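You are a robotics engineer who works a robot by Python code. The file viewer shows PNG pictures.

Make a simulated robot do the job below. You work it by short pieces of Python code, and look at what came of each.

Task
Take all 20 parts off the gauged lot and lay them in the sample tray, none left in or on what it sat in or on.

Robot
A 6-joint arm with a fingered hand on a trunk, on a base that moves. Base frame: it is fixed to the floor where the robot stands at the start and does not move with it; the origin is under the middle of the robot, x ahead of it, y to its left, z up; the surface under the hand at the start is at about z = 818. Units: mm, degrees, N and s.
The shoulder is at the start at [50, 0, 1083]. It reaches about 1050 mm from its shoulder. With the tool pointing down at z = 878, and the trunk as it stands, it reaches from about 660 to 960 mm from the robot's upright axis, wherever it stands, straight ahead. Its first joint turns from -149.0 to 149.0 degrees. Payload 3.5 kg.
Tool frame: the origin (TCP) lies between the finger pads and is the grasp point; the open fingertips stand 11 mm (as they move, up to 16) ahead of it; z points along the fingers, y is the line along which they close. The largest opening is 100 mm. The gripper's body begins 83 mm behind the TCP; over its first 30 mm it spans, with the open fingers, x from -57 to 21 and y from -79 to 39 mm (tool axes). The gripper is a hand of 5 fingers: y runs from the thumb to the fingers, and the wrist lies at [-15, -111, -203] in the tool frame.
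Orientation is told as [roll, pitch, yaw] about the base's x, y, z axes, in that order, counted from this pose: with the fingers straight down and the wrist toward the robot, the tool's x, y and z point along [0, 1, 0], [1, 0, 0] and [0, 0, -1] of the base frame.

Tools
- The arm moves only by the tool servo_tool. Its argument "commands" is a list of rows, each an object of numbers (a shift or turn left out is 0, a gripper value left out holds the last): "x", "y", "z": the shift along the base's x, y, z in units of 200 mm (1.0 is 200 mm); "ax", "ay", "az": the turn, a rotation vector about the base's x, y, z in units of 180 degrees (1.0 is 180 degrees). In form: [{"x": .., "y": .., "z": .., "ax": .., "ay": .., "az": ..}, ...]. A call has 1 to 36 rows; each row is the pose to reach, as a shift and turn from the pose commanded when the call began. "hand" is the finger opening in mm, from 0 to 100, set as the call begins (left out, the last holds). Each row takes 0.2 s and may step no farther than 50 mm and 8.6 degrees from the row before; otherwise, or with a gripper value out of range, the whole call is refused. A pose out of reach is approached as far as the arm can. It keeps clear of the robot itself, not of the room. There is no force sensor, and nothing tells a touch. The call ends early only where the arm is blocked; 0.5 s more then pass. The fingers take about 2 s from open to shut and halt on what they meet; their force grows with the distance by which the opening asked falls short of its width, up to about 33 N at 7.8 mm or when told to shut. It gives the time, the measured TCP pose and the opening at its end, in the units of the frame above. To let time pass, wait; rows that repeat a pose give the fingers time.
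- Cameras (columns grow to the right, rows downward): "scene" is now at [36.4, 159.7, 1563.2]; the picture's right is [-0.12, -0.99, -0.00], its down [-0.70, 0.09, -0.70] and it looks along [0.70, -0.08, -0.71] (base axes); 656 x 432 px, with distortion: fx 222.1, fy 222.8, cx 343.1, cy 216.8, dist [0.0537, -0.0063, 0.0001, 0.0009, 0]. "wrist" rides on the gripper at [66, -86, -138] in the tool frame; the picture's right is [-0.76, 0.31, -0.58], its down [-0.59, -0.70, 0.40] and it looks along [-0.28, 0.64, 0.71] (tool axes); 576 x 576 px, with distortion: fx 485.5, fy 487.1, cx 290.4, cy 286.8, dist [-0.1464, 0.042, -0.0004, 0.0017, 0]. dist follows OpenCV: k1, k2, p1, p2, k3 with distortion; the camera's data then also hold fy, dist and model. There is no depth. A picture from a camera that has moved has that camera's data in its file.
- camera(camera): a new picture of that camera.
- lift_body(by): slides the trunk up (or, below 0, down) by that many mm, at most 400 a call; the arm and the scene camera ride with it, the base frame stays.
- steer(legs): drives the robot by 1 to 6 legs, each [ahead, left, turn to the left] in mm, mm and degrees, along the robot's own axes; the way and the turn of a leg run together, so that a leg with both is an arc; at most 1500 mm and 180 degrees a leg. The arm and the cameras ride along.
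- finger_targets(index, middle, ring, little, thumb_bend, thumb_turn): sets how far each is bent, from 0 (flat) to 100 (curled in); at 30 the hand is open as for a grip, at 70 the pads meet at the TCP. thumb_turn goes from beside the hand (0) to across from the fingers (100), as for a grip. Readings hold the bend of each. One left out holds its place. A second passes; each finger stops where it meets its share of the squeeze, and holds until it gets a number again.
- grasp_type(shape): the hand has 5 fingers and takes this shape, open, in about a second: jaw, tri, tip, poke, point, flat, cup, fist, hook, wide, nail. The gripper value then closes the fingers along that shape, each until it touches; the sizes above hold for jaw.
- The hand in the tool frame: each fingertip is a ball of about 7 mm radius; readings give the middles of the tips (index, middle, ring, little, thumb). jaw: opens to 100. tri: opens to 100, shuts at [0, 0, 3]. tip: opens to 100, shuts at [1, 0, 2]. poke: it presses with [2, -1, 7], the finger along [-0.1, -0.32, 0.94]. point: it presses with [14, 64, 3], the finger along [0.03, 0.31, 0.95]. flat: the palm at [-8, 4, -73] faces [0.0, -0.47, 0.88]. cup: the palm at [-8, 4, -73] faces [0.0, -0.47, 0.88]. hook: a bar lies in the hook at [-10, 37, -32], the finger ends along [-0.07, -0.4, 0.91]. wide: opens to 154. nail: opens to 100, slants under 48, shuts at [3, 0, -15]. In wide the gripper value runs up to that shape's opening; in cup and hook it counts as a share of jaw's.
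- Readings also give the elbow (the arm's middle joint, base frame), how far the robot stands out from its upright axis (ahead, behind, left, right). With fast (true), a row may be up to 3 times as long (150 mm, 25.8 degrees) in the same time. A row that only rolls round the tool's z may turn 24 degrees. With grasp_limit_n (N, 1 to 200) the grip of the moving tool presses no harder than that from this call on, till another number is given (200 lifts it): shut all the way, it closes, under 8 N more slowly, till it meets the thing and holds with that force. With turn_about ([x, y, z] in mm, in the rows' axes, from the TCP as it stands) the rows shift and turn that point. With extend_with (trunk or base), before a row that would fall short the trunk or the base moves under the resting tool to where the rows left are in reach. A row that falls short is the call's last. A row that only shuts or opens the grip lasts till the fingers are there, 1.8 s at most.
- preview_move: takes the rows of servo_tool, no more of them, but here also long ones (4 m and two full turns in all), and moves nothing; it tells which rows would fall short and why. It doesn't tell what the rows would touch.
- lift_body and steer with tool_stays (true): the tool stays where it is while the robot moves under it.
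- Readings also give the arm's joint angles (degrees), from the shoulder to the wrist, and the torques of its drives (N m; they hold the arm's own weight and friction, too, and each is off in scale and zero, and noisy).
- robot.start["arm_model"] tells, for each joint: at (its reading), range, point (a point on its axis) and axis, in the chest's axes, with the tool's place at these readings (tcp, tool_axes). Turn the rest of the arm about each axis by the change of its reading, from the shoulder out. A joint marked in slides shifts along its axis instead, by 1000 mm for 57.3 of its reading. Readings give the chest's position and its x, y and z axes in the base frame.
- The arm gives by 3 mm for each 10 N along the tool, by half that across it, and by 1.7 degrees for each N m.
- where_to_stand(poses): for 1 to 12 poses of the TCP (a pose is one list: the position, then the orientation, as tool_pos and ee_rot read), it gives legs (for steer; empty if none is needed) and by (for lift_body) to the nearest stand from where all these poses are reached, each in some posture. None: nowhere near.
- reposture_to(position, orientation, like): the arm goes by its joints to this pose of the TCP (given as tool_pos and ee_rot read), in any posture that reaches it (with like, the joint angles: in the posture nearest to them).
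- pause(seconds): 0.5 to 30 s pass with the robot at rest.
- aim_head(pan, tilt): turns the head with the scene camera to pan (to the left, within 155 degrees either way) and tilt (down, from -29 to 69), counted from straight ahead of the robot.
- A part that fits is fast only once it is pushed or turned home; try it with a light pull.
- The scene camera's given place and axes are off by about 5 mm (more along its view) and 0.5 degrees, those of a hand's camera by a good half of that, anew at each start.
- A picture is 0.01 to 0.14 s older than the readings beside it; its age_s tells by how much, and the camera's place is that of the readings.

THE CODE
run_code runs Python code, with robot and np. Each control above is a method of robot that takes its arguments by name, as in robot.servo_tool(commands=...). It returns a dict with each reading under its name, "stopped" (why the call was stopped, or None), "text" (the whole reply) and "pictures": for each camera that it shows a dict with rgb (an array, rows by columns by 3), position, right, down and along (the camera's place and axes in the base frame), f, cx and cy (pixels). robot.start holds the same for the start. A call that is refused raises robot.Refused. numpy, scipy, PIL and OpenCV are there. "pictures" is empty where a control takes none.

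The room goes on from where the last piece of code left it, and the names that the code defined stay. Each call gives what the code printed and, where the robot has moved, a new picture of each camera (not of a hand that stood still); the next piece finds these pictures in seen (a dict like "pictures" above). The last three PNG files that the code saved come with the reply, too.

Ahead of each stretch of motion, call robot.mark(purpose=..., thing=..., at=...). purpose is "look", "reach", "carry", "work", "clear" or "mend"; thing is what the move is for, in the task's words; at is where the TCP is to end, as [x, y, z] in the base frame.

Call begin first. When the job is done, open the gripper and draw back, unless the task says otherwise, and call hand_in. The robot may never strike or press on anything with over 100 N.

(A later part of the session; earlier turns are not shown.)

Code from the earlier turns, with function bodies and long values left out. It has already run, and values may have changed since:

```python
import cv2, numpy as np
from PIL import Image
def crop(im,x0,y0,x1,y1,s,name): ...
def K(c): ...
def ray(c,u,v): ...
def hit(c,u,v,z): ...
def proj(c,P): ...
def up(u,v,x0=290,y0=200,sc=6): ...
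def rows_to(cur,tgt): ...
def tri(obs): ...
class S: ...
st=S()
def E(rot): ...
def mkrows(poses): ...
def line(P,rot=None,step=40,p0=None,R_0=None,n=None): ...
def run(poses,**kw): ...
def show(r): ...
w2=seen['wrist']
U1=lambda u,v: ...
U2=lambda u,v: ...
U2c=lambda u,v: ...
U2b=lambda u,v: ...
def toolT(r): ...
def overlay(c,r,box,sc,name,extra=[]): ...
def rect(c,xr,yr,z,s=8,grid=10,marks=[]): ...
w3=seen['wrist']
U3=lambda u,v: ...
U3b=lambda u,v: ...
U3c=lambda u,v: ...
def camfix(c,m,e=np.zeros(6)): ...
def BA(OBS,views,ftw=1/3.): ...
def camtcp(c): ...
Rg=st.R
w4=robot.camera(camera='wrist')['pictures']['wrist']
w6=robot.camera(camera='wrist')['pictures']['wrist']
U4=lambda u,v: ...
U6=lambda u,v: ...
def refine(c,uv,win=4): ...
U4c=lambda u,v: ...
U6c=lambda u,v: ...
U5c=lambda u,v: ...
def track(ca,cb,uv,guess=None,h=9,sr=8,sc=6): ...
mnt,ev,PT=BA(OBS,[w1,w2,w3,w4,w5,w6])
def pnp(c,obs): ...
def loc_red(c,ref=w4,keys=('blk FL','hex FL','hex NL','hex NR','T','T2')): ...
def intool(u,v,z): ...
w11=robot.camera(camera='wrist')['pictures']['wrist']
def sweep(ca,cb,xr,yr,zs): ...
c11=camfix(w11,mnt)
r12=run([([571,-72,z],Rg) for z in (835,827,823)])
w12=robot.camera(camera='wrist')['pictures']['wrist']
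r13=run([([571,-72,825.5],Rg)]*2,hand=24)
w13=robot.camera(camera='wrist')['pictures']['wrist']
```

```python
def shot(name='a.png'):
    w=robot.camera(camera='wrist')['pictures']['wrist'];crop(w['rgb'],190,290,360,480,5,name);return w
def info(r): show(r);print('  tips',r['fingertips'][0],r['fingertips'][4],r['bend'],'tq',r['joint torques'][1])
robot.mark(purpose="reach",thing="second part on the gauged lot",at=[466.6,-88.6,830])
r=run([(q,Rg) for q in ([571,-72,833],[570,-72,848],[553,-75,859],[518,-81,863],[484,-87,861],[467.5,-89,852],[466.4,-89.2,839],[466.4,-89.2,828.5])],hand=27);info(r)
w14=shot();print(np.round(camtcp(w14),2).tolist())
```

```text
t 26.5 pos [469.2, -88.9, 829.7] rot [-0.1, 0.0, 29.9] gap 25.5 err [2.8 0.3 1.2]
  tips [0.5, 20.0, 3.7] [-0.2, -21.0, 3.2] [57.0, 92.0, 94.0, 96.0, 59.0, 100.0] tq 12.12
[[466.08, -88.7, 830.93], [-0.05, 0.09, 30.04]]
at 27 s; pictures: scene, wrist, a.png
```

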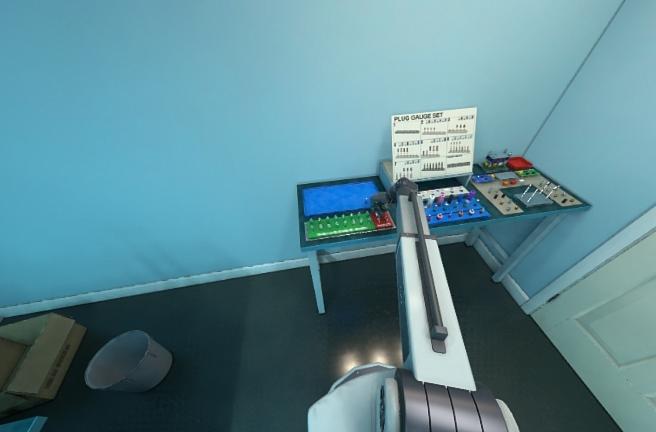

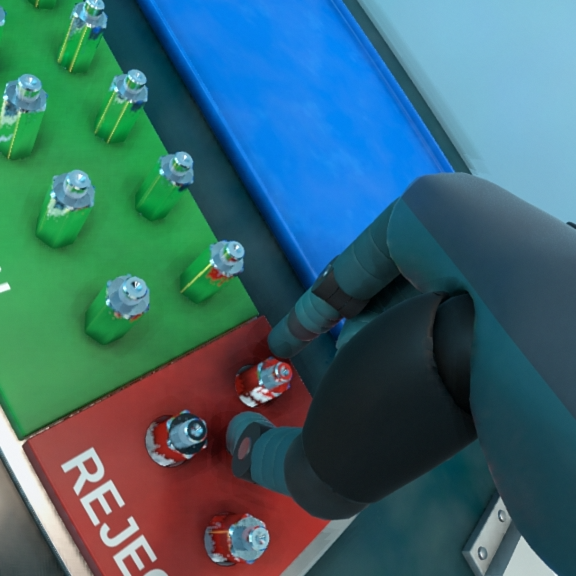

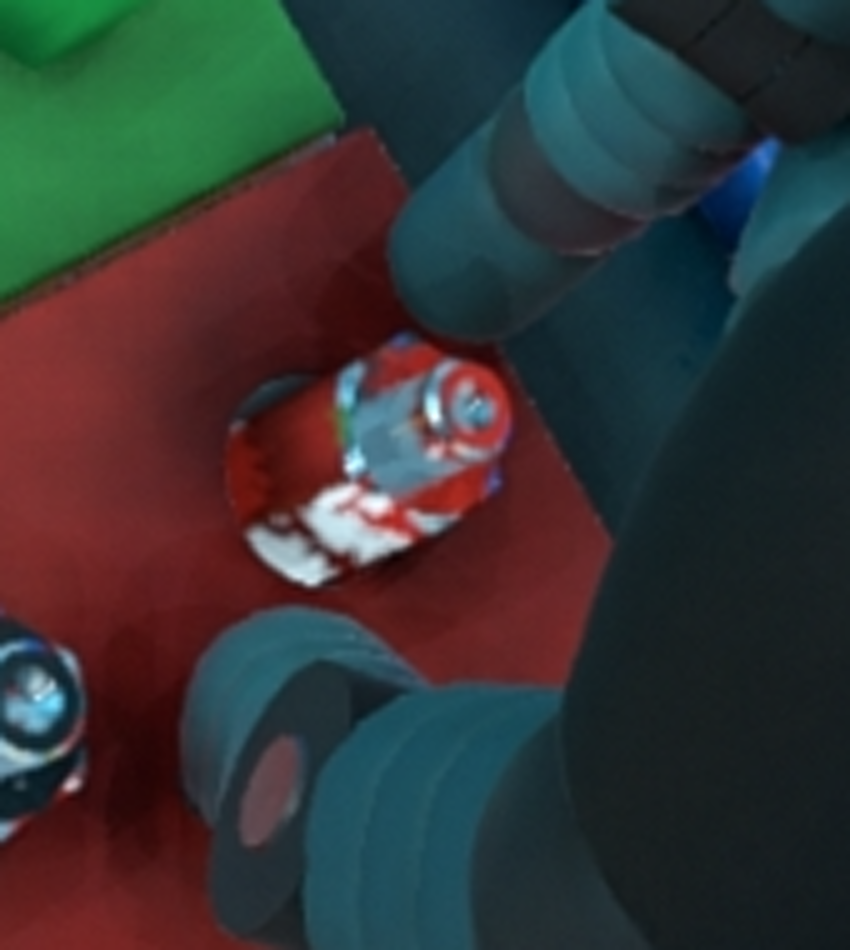

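```python
r=run([(st.p,Rg)],hand=0,grasp_limit_n=14);info(r)
w15=shot()
```

```text
t 28.6 pos [469.1, -88.8, 829.6] rot [-0.1, 0.0, 29.9] gap 6.1 err [2.7 0.4 1.1]
  tips [6.3, 10.7, 3.9] [-1.8, -9.2, 1.1] [67.0, 94.0, 97.0, 100.0, 68.0, 100.0] tq 11.54
at 29 s; pictures: scene, wrist, a.png
```

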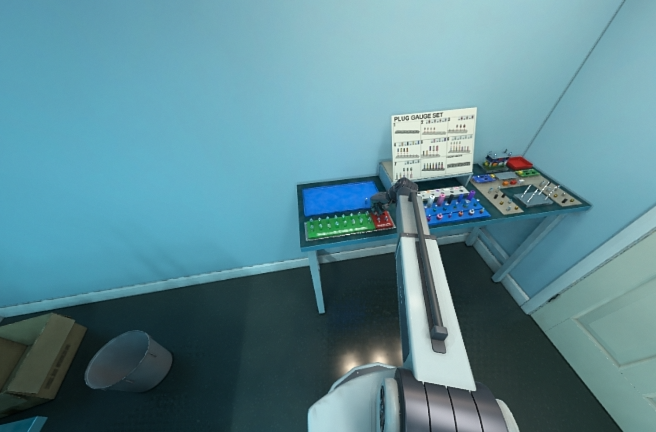

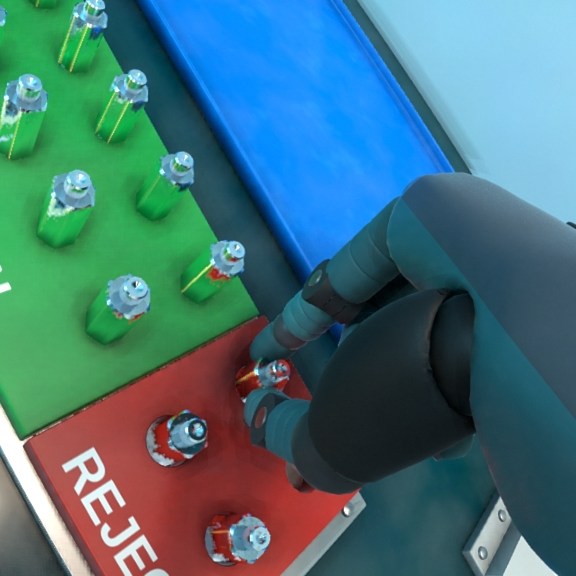

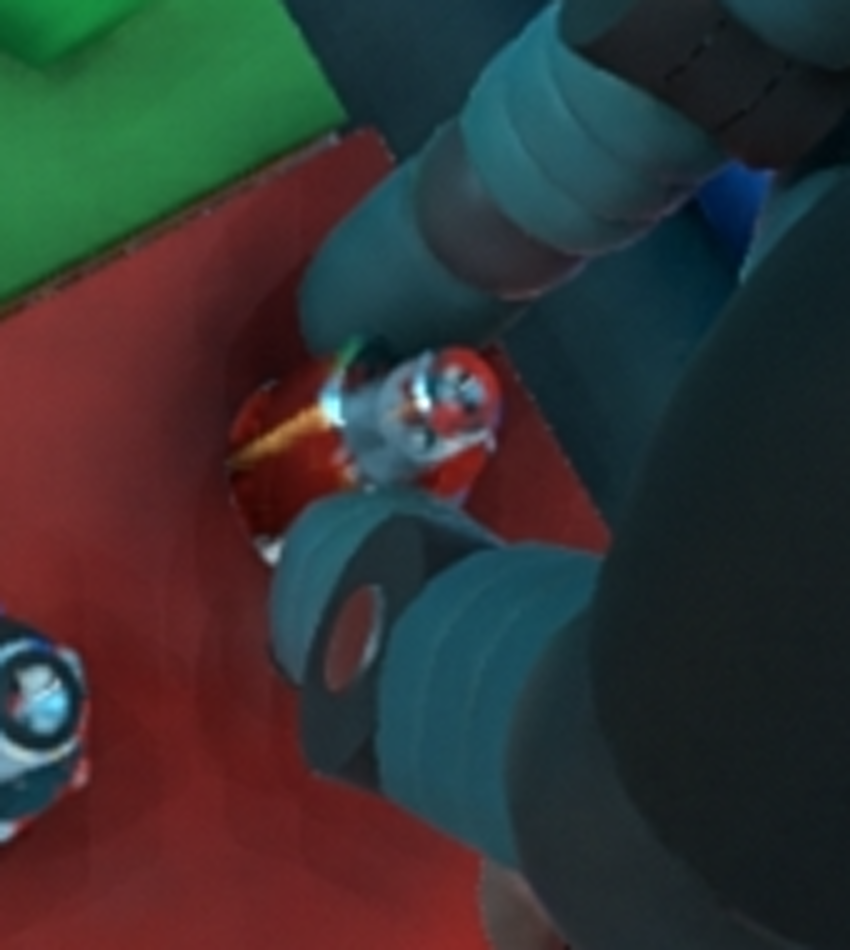

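```python
robot.mark(purpose="carry",thing="second part to the sample tray",at=[572,-40,828])
r=run([([466.4,-89.2,z],Rg) for z in (832,837.5)],grasp_limit_n=8);info(r)
w16=shot()
```

```text
t 29.5 pos [469.8, -88.0, 839.3] rot [-0.1, 0.0, 29.9] gap 7.7 err [3.4 1.2 1.8]
  tips [0.8, 13.2, 2.0] [0.9, -11.5, 2.4] [65.0, 99.0, 100.0, 100.0, 68.0, 100.0] tq 13.37
at 30 s; pictures: scene, wrist, a.png
```

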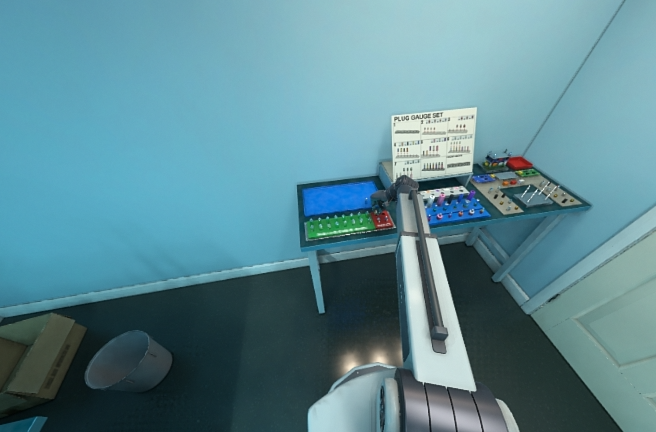

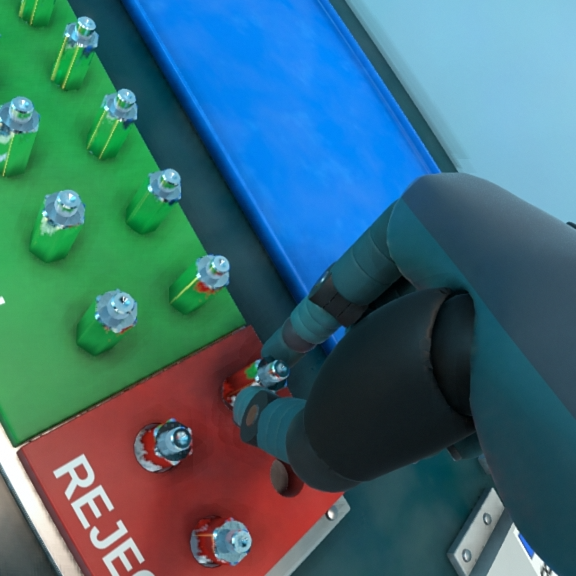

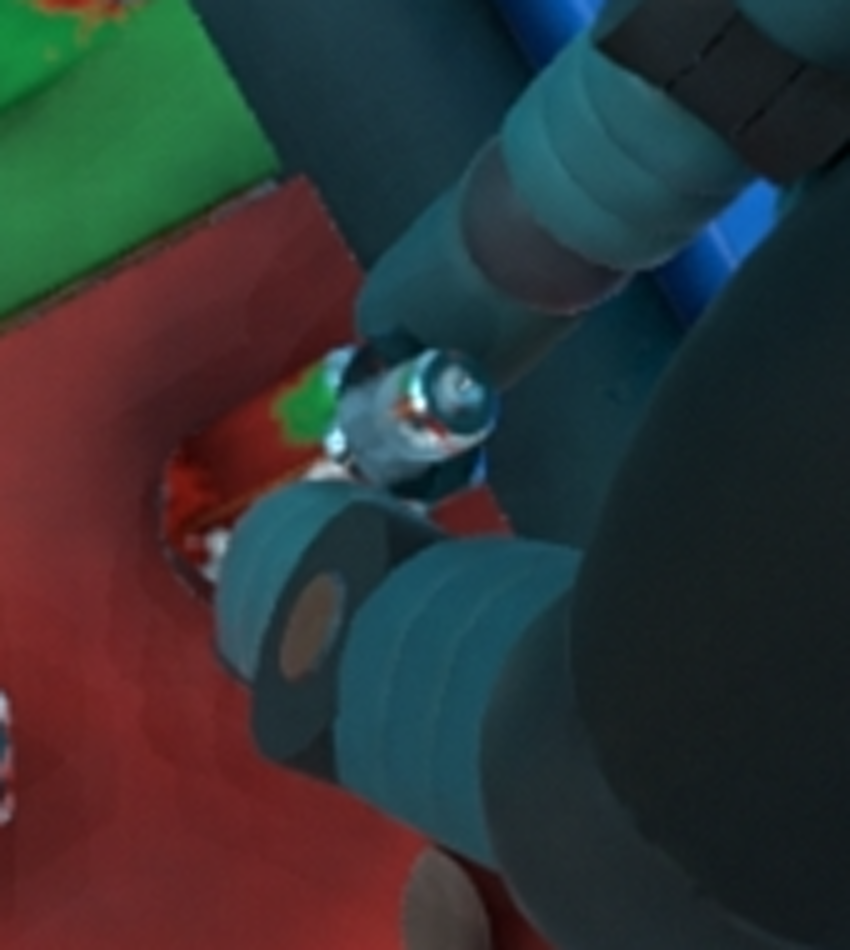

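```python
r=run([(q,Rg) for q in ([466.4,-89.2,846],[473,-88,856],[499,-77,860],[534,-60,857],[562,-46,848],[571,-41,837],[571,-41,829],[571,-41,825.7])]);info(r)
w17=shot()
```

```text
t 31.6 pos [573.3, -38.8, 828.4] rot [0.0, 0.0, 29.9] gap 7.2 err [2.3 2.2 2.7]
  tips [1.7, 12.3, 3.1] [-0.6, -12.2, 3.1] [66.0, 98.0, 100.0, 100.0, 68.0, 100.0] tq 13.48
at 32 s; pictures: scene, wrist, a.png
```

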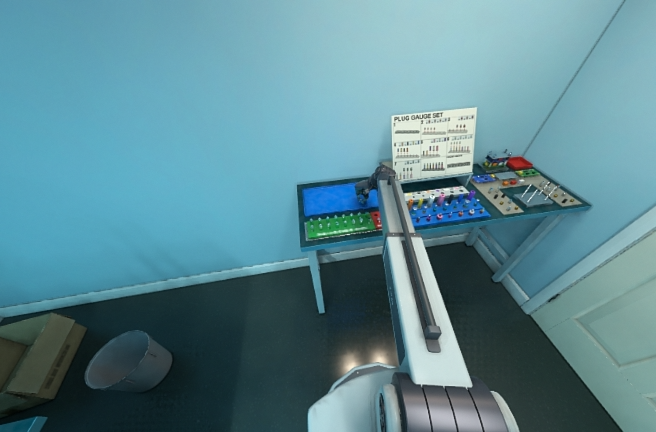

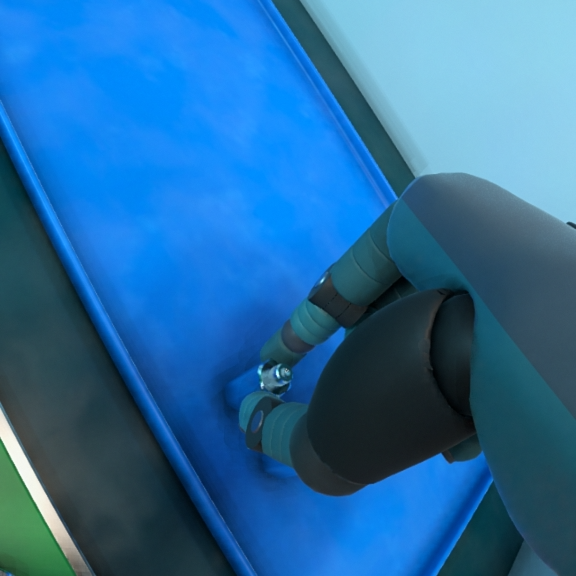

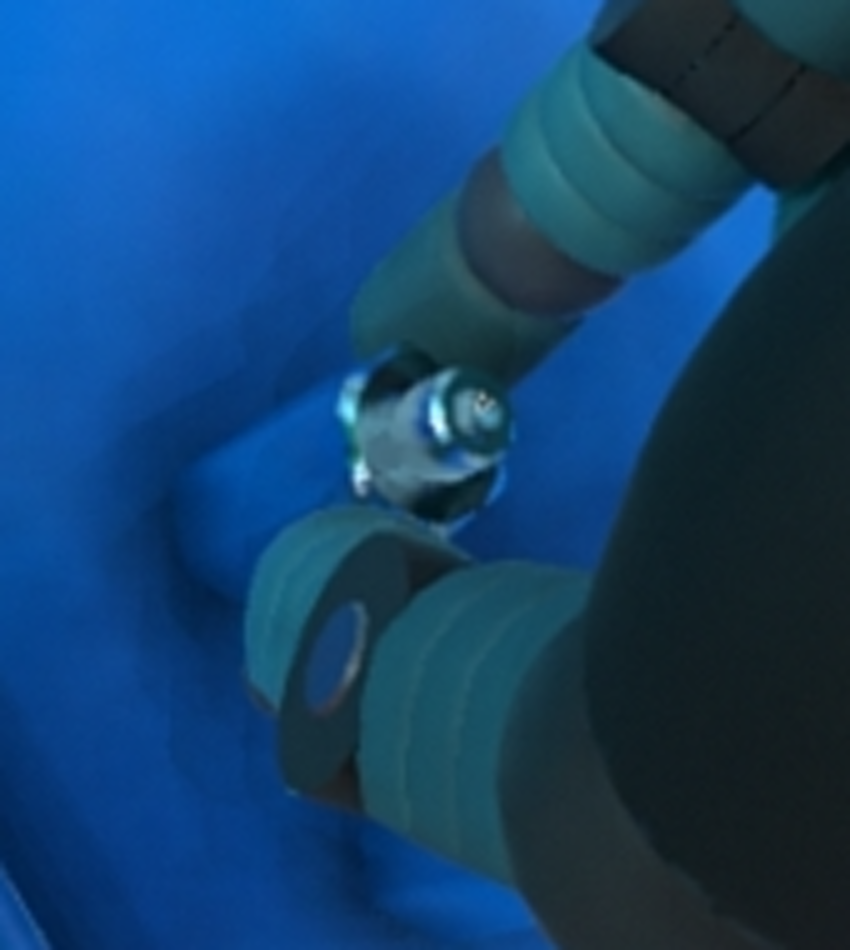

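```python
def release():
    robot.mark(purpose="clear",thing="part in the sample tray",at=[float(v) for v in st.p+[0,0,25]])
    return run([(st.p,Rg)],hand=27)
def arc(a,b,zt,first=None):
    # smooth hop from above a to above b at top height zt
    a=np.array(a,float);b=np.array(b,float);L=np.linalg.norm((b-a)[:2]);n=max(3,int(np.ceil(L/32))+1);out=[]
    for i in range(1,n+1):
        s_=i/n;h=0.5-0.5*np.cos(np.pi*s_);h=0.6*h+0.4*s_
        q=a+(b-a)*h;base=a[2]+(b[2]-a[2])*s_;q[2]=base+(zt-(a[2]+b[2])/2)*np.sin(np.pi*s_)**0.8 if i<n else b[2]
        out.append(q)
    return out
def go_pick(P,name,zin=None,zt=866):
    P=np.array(P,float);robot.mark(purpose="reach",thing=name,at=[float(v) for v in P+[0,0,1.7]])
    a=st.p.copy();zin=P[2]+27 if zin is None else zin
    a1=np.r_[a[:2],a[2]+10];a2=np.r_[a[:2],a[2]+26]
    pts=[a1,a2]+arc(a2,np.r_[P[:2],zin],zt)+[np.r_[P[:2],P[2]+12],P]
    return run([(q,Rg) for q in pts],hand=27)
r=release();info(r)
r=go_pick([466.2,-45.4,834.3],"third part on the gauged lot");info(r)
w18=shot();print(np.round(camtcp(w18),2).tolist())
```

```text
t 33.4 pos [573.9, -38.7, 826.0] rot [-0.1, 0.0, 29.9] gap 24.9 err [2.9 2.3 0.3]
  tips [-0.4, 20.9, 3.7] [-0.2, -21.9, 2.9] [57.0, 92.0, 94.0, 96.0, 60.0, 100.0] tq 15.57
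t 35.6 pos [467.9, -44.2, 835.5] rot [0.0, -0.1, 30.1] gap 24.5 err [1.7 1.2 1.2]
  tips [-0.4, 20.9, 3.7] [-0.2, -21.0, 3.9] [57.0, 91.0, 94.0, 96.0, 60.0, 100.0] tq 13.74
[[466.6, -44.01, 835.8], [-0.1, 0.01, 30.09]]
at 36 s; pictures: scene, wrist, a.png
```

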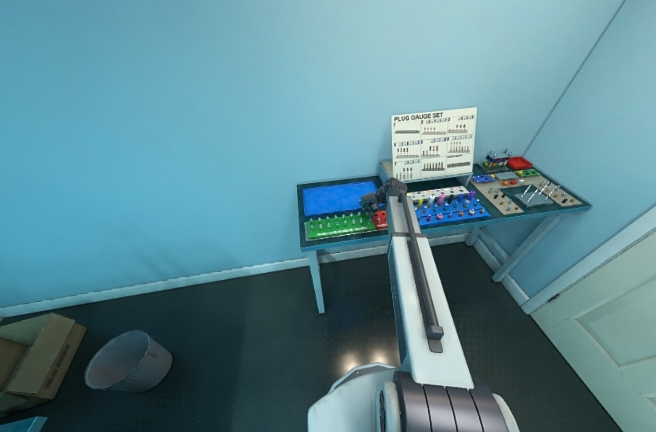

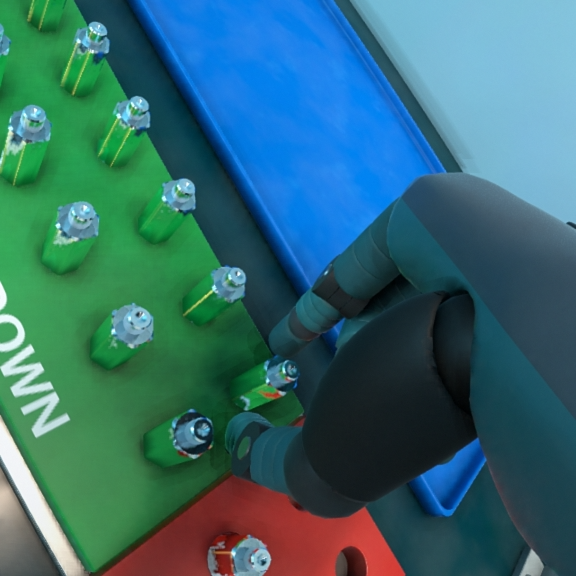

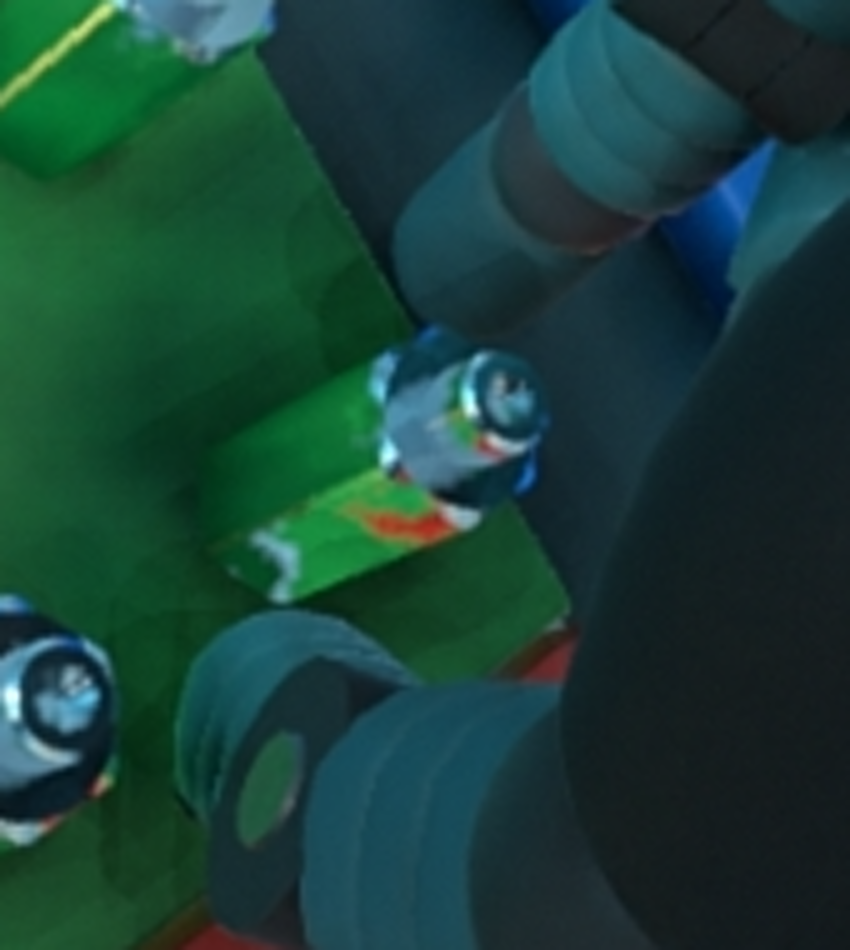

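```python
print(intool(*up(455,422,190,290,5),-6.2).round(1), intool(*up(422,425,190,290,5),-2.).round(1))
r=run([(st.p,Rg)],hand=0,grasp_limit_n=8);info(r)
w19=shot('a.png')
robot.mark(purpose="carry",thing="third part to the sample tray",at=[572,-9,824])
P=st.p.copy()
r=run([(P+[0,0,z],Rg) for z in (4,10)]);info(r)
w20=shot('b.png')
```

```text
[ 0.9 -0.5 -6.2] [ 1.2  0.4 -2. ]
t 37.5 pos [467.7, -45.2, 835.8] rot [0.0, 0.0, 30.1] gap 19.3 err [1.5 0.2 1.5]
  tips [1.5, 13.3, 2.6] [0.5, -10.0, 2.6] [66.0, 96.0, 98.0, 100.0, 67.0, 100.0] tq 13.71
t 38.4 pos [468.1, -43.3, 846.1] rot [0.0, 0.0, 30.0] gap 19.3 err [1.9 2.1 1.8]
  tips [1.5, 13.3, 2.6] [0.1, -9.3, 1.9] [66.0, 100.0, 100.0, 100.0, 67.0, 100.0] tq 13.99
at 38 s; pictures: scene, wrist, a.png, b.png
```

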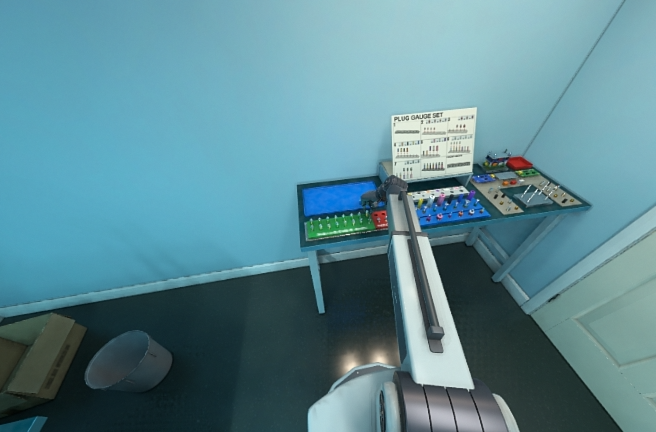

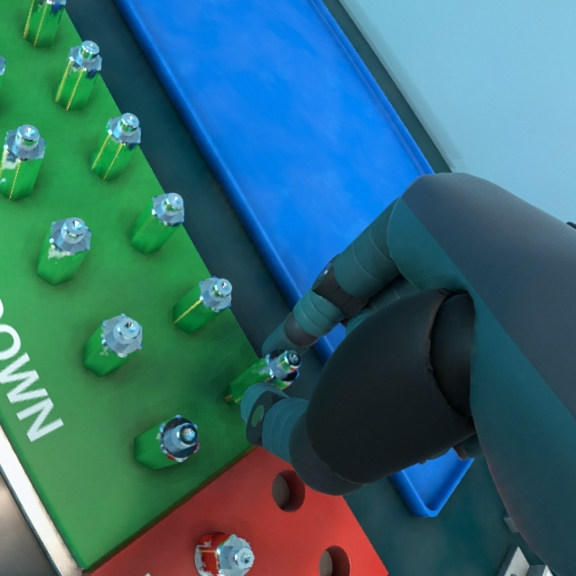

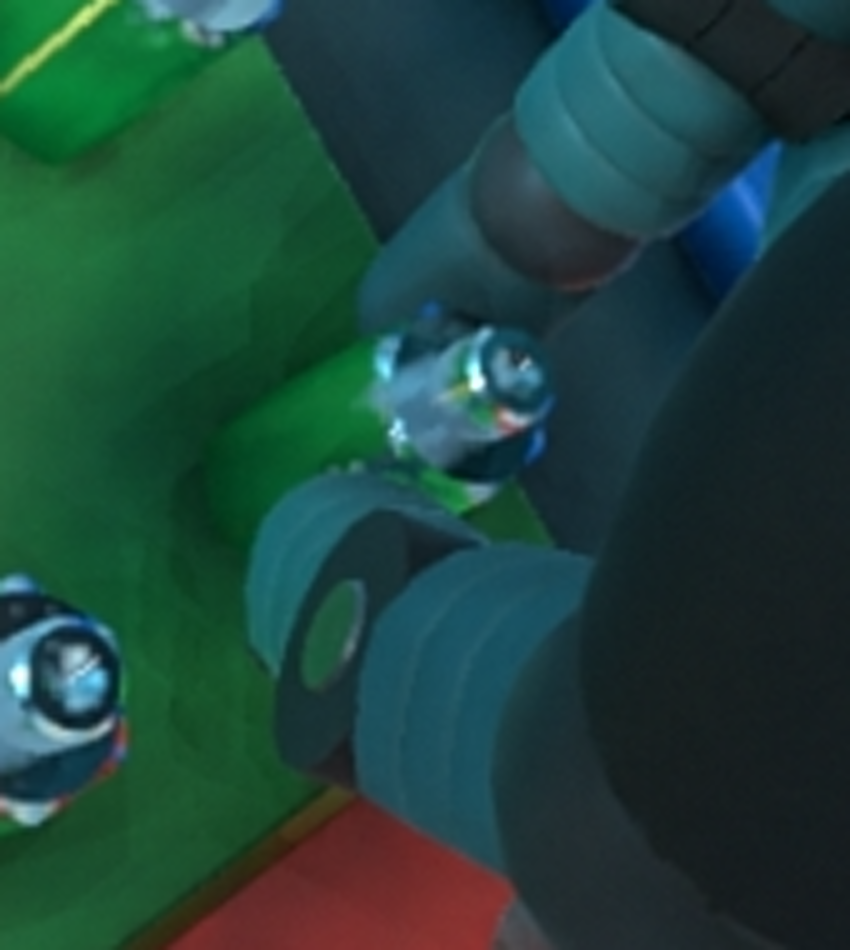

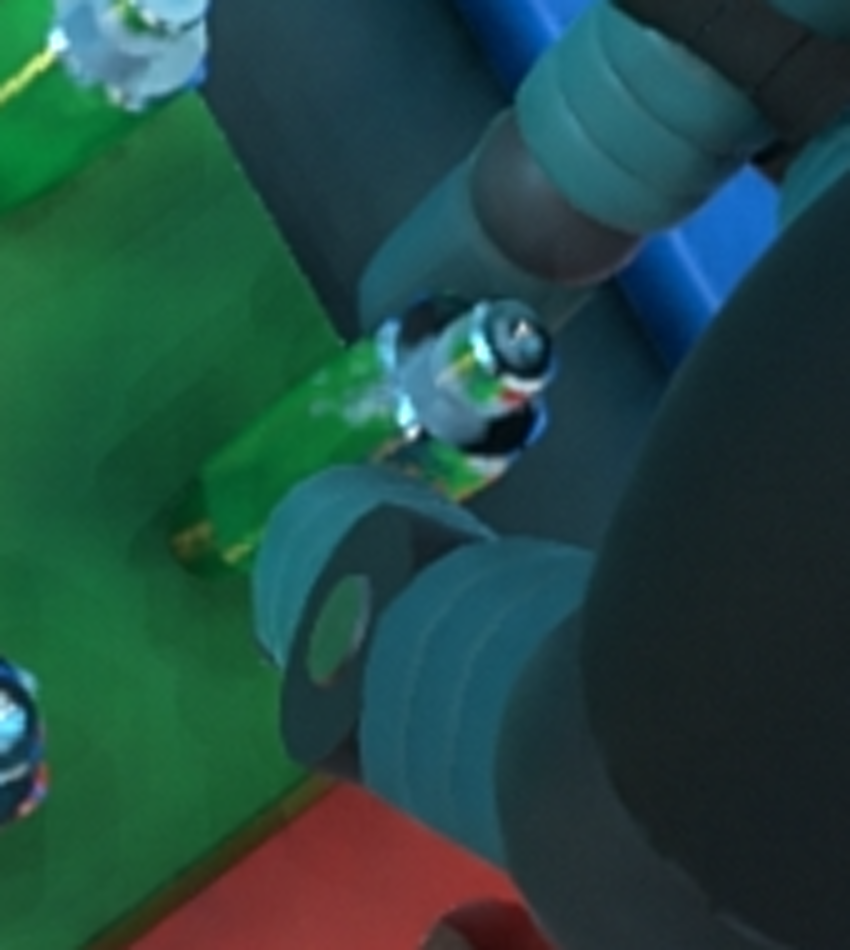

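```python
r=run([(P+[0,0,z],Rg) for z in (18,27)]);info(r)
w21=shot('a.png')
```

```text
t 39.2 pos [468.3, -42.5, 862.0] rot [-0.1, -0.1, 30.1] gap 19.3 err [2.1 2.9 0.7]
  tips [0.5, 14.8, 2.6] [1.1, -7.9, 2.0] [65.0, 100.0, 100.0, 100.0, 67.0, 100.0] tq 12.7
at 39 s; pictures: scene, wrist, a.png
```

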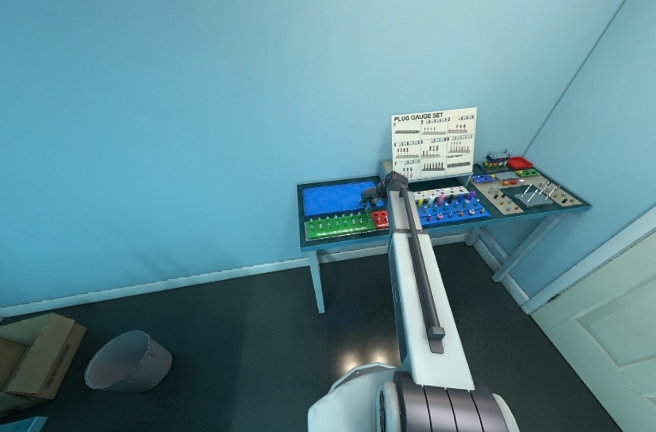

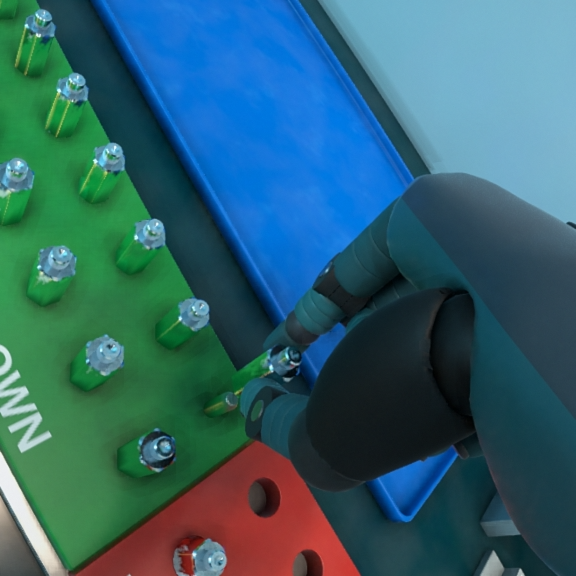

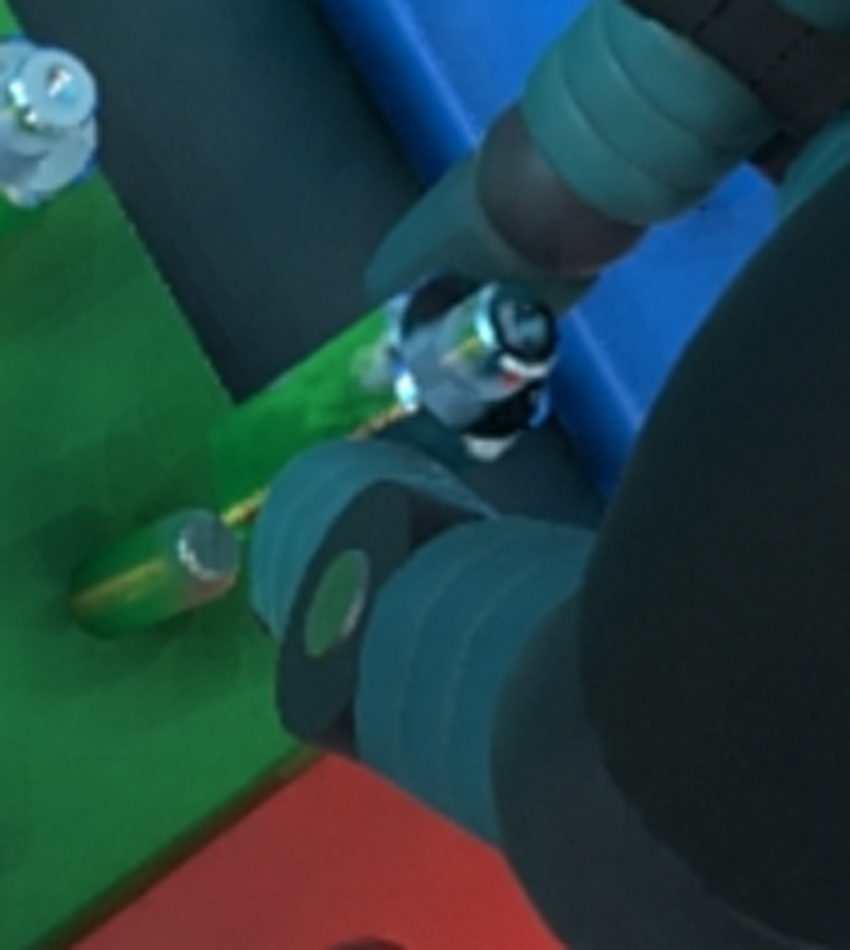

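```python
c=camfix(w21,mnt);B=hit(c,*up(112,600,190,290,5),818);print(B, min((np.linalg.norm(hit(c,*up(208,548,190,290,5),z)[:2]-B[:2]),z) for z in np.arange(820,850,.5)))
def carry_pts(a,D,zt):
    D=np.array(D,float);return arc(a,np.r_[D[:2],D[2]+17],zt)+[D+[0,0,6],D]
r=run([(q,Rg) for q in carry_pts(st.p,[571,-10,821.6],860)]);info(r)
w22=shot('a.png')
```

```text
[466.4702813  -44.67360047 818.        ] (np.float64(0.6235638928562511), np.float64(835.0))
t 41.1 pos [573.4, -8.5, 825.2] rot [-0.1, -0.1, 29.9] gap 19.2 err [2.4 1.5 3.6]
  tips [0.5, 14.8, 2.6] [0.0, -8.0, 2.3] [65.0, 100.0, 100.0, 100.0, 67.0, 100.0] tq 15.6
at 41 s; pictures: scene, wrist, a.png
```

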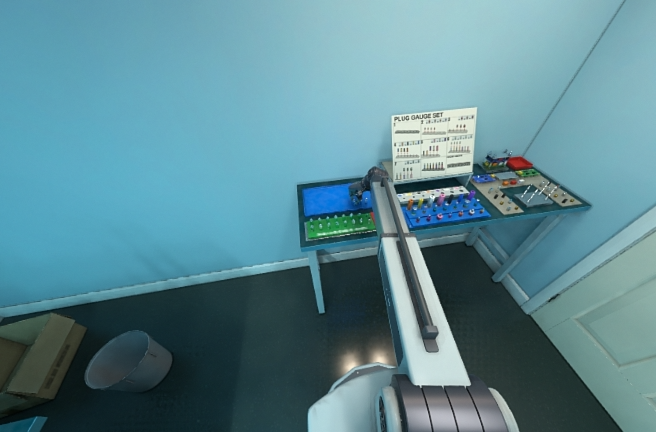

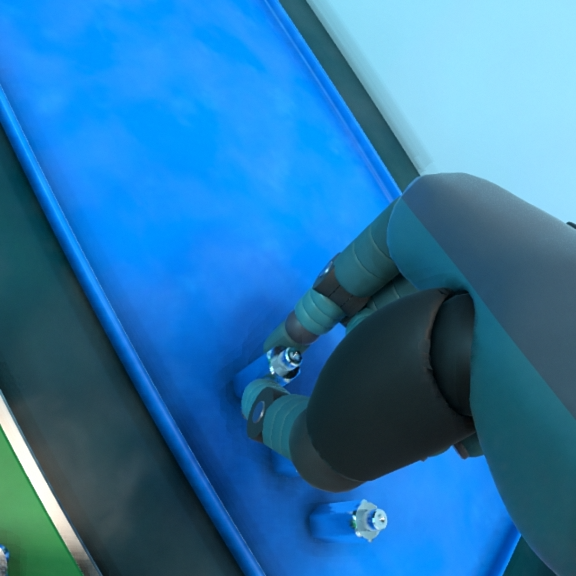

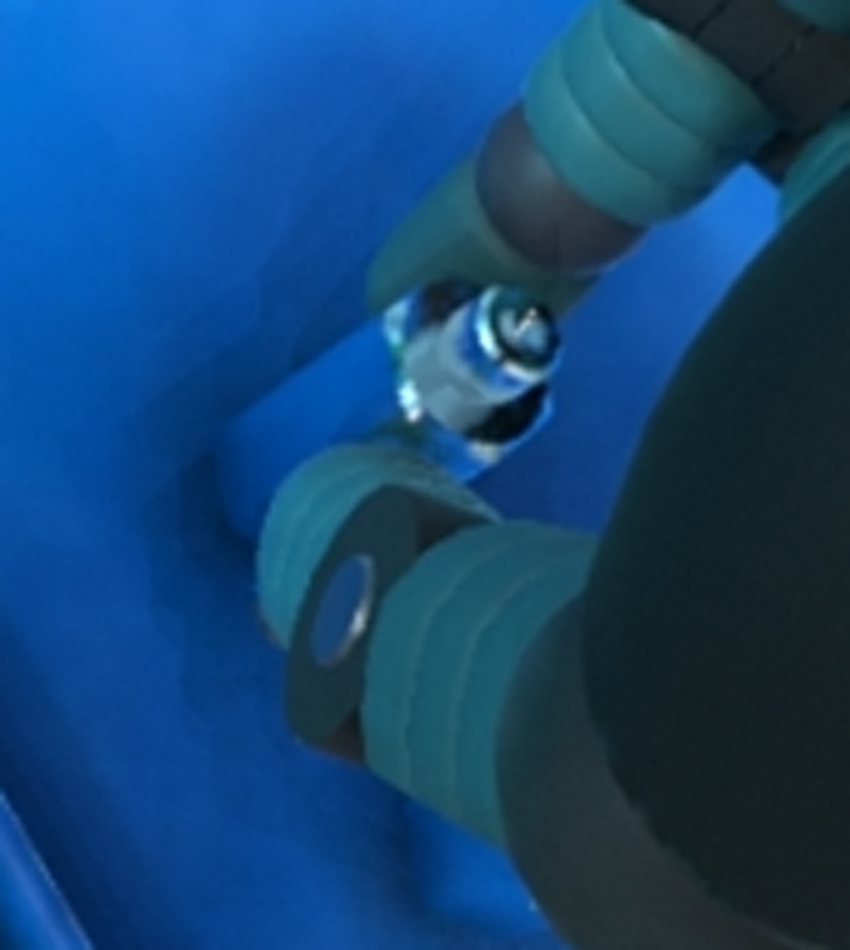

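```python
r=run([(st.p+[0,0,-2],Rg)]);info(r)
w23=shot('a.png')
```

```text
t 41.4 pos [573.9, -8.1, 821.8] rot [-0.2, -0.1, 29.9] gap 19.2 err [2.9 1.9 2.2]
  tips [0.5, 14.8, 2.6] [0.0, -8.0, 2.3] [65.0, 100.0, 100.0, 100.0, 67.0, 100.0] tq 13.6
at 41 s; pictures: scene, wrist, a.png
```

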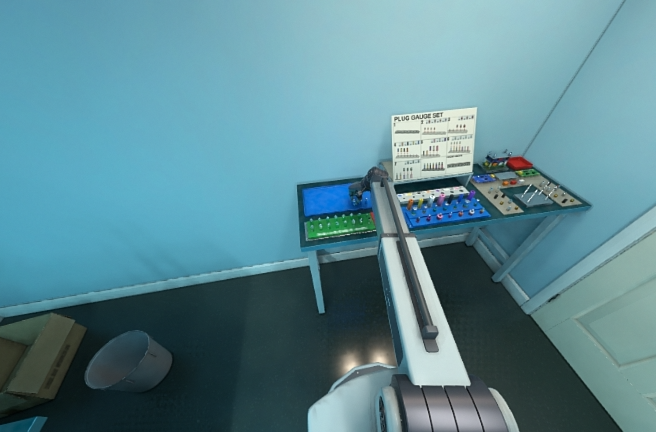

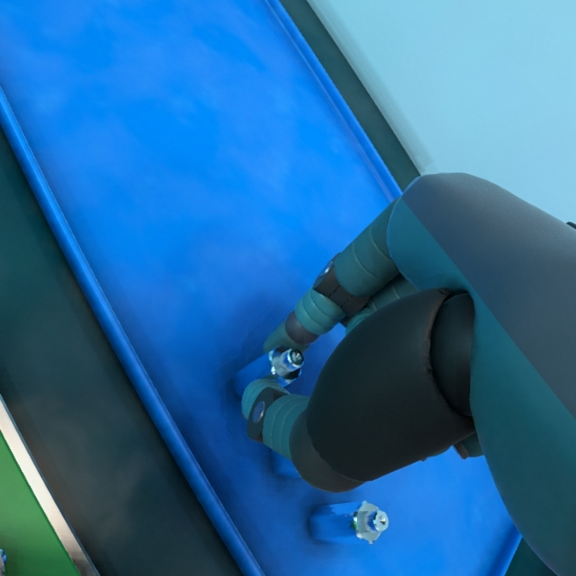

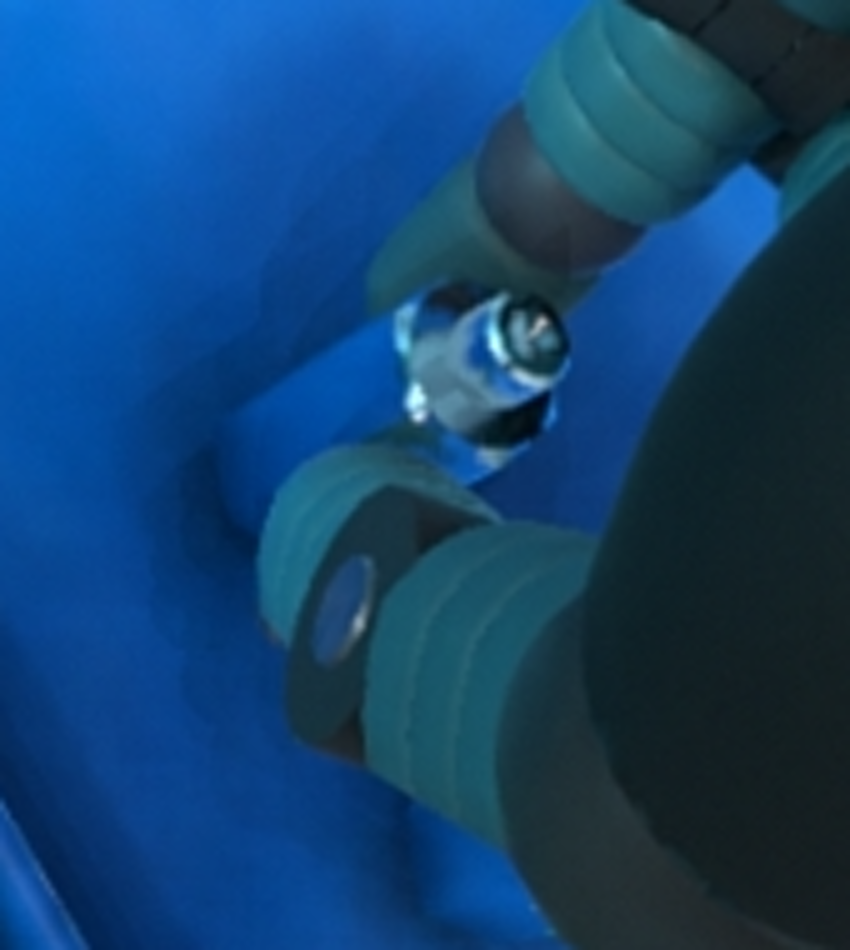

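```python
c=camfix(w18,mnt)
marks=[(x,-44.7+36.8*i) for x in (466.5,426.7) for i in range(5)]
Image.fromarray(rect(c,(410,485),(-60,120),841.5,s=8,marks=marks)).save('a.png')
```

```text
at 41 s; pictures: a.png
```

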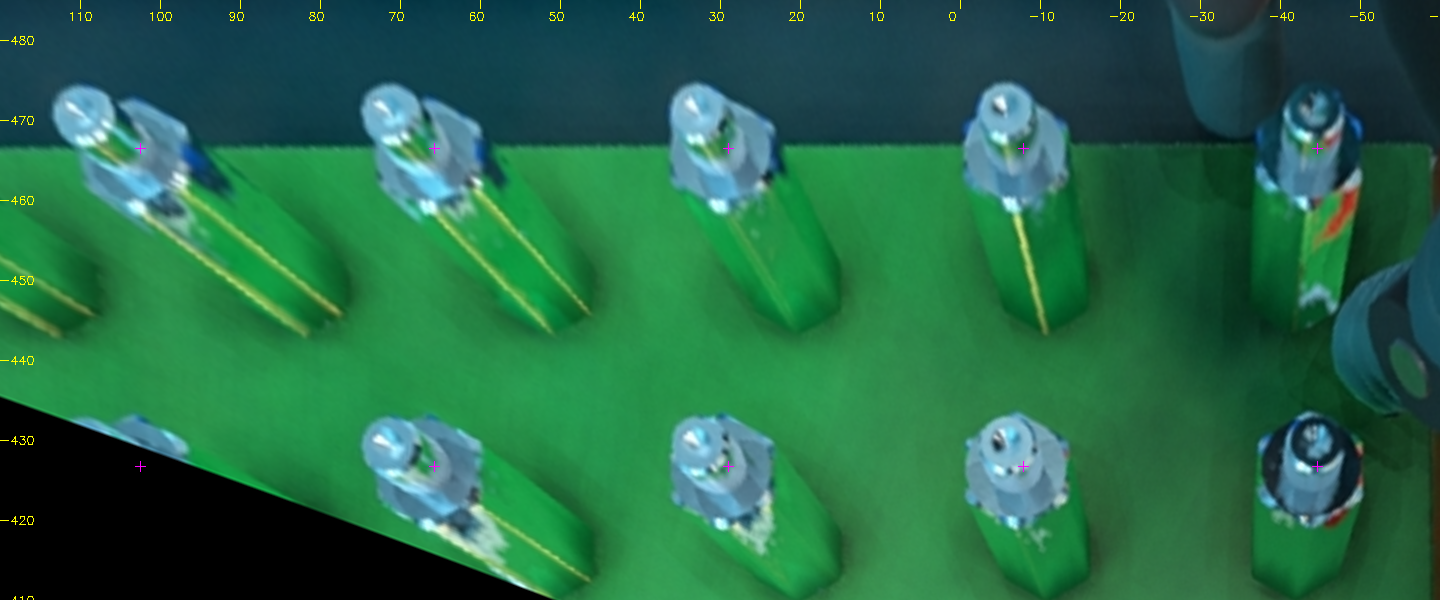

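```python
def release():
    robot.mark(purpose="clear",thing="part in the sample tray",at=[float(v) for v in st.p+[0,0,25]])
    P=st.p.copy();return run([(P+[0,0,.3],Rg),(P+[0,0,.8],Rg)],hand=27)
def gpos(row,i): return np.array([(466.5,426.7)[row]-1.3,-44.7+36.8*i-1.3,834.3])
r=release();info(r);shot('b.png')
r=go_pick(gpos(0,1),"fourth part on the gauged lot");info(r)
w24=shot();print(np.round(camtcp(w24),2).tolist())
```

```text
t 43.1 pos [572.8, -7.7, 823.1] rot [-0.2, -0.1, 29.9] gap 24.5 err [1.8 2.3 2.7]
  tips [-0.5, 21.8, 4.0] [-0.2, -21.0, 3.2] [55.0, 93.0, 95.0, 97.0, 60.0, 100.0] tq 14.96
t 45.4 pos [466.3, -6.3, 836.3] rot [-0.2, 0.0, 30.1] gap 24.4 err [1.1 2.9 2. ]
  tips [0.7, 20.6, 4.0] [-0.2, -21.0, 3.2] [57.0, 91.0, 94.0, 96.0, 60.0, 100.0] tq 13.58
[[465.63, -7.56, 836.52], [-0.15, -0.03, 30.04]]
at 45 s; pictures: scene, wrist, b.png, a.png
```

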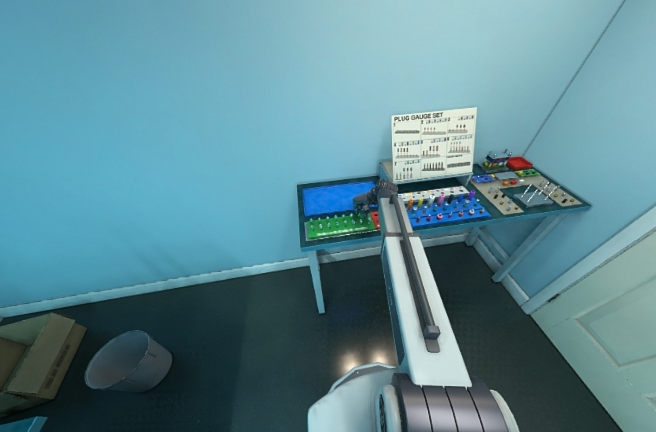

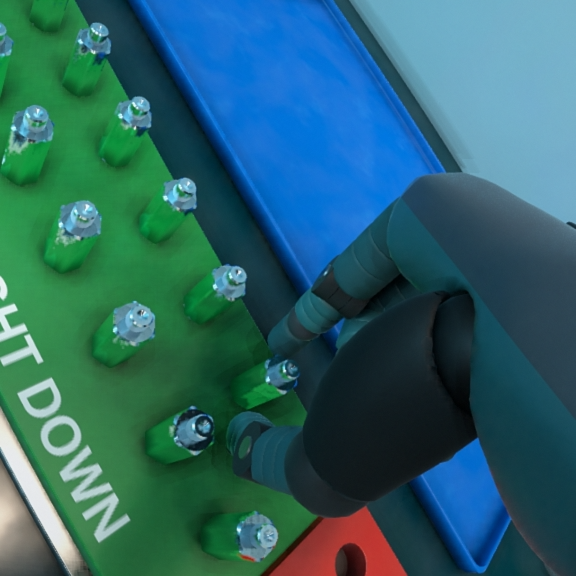

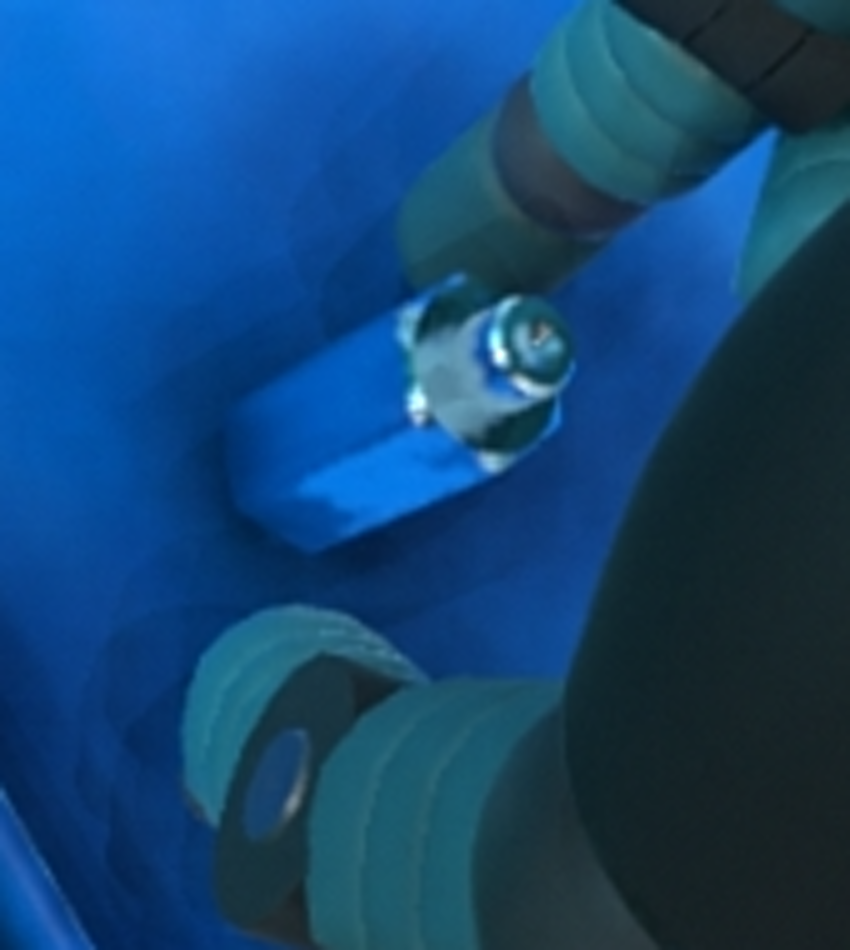

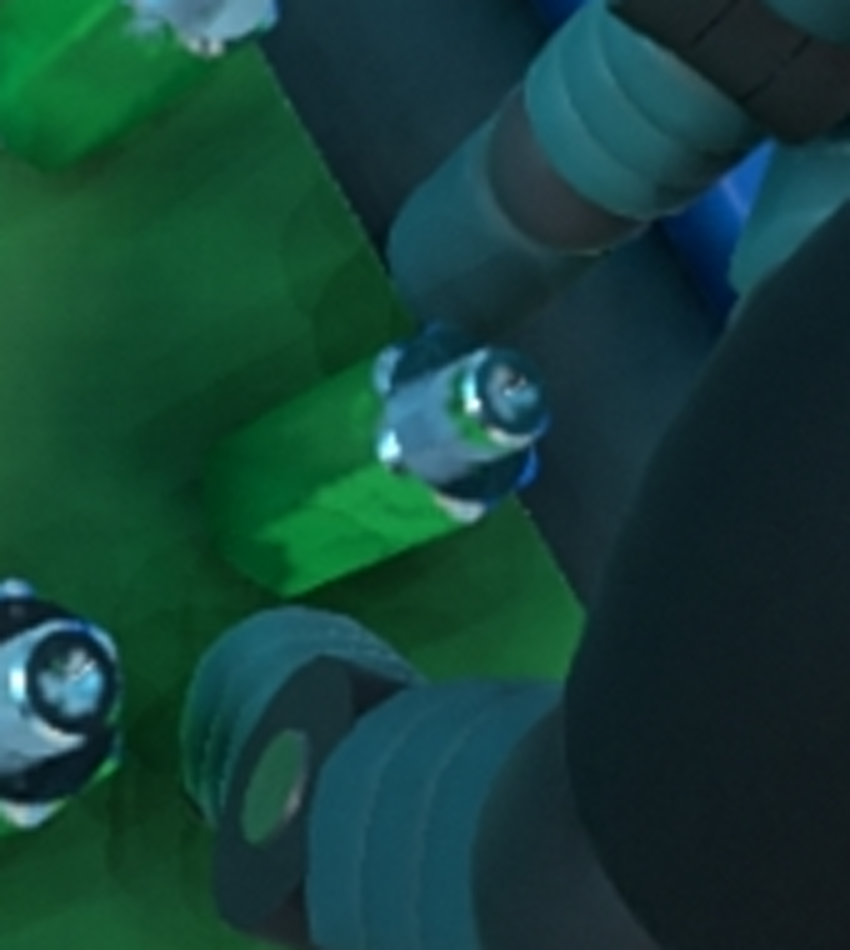

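```python
def tipd(r): return float(np.linalg.norm(np.array(r['fingertips'][0])-r['fingertips'][4]))
def grip():
    r=run([(st.p,Rg)],hand=0,grasp_limit_n=8)
    if tipd(r)>25.8: r=run([(st.p,Rg)])
    info(r);assert 18<tipd(r)<25.9,('grip',tipd(r));return r
def carry(D,name,zt=860,ups=(5,13,21,27)):
    D=np.array(D,float);robot.mark(purpose="carry",thing=name+" to the sample tray",at=[float(v) for v in D+[2,1.5,2]])
    P=st.p.copy();pts=[P+[0,0,z] for z in ups];pts+=carry_pts(pts[-1],D,zt)
    r=run([(q,Rg) for q in pts]);info(r);assert not r['stopped'] and tipd(r)>18,('carry',tipd(r));return r
slot=lambda row,k,z=819.8:[(571,612)[row],-72+31*k,z]
grip();shot('a.png')
r=carry(slot(0,3),"fourth part");shot('b.png')
```

```text
t 47.1 pos [467.0, -8.2, 837.2] rot [-0.1, -0.1, 30.0] gap 15.2 err [1.8 1.  2.9]
  tips [0.6, 14.3, 3.9] [0.8, -9.0, 3.5] [65.0, 94.0, 97.0, 100.0, 68.0, 100.0] tq 13.64
t 49.6 pos [574.1, 22.3, 823.1] rot [-0.1, -0.2, 30.0] gap 17.0 err [3.1 1.3 3.3]
  tips [0.6, 14.3, 3.9] [-0.1, -8.7, 1.7] [66.0, 100.0, 100.0, 100.0, 68.0, 100.0] tq 12.23
at 50 s; pictures: scene, wrist, a.png, b.png
```

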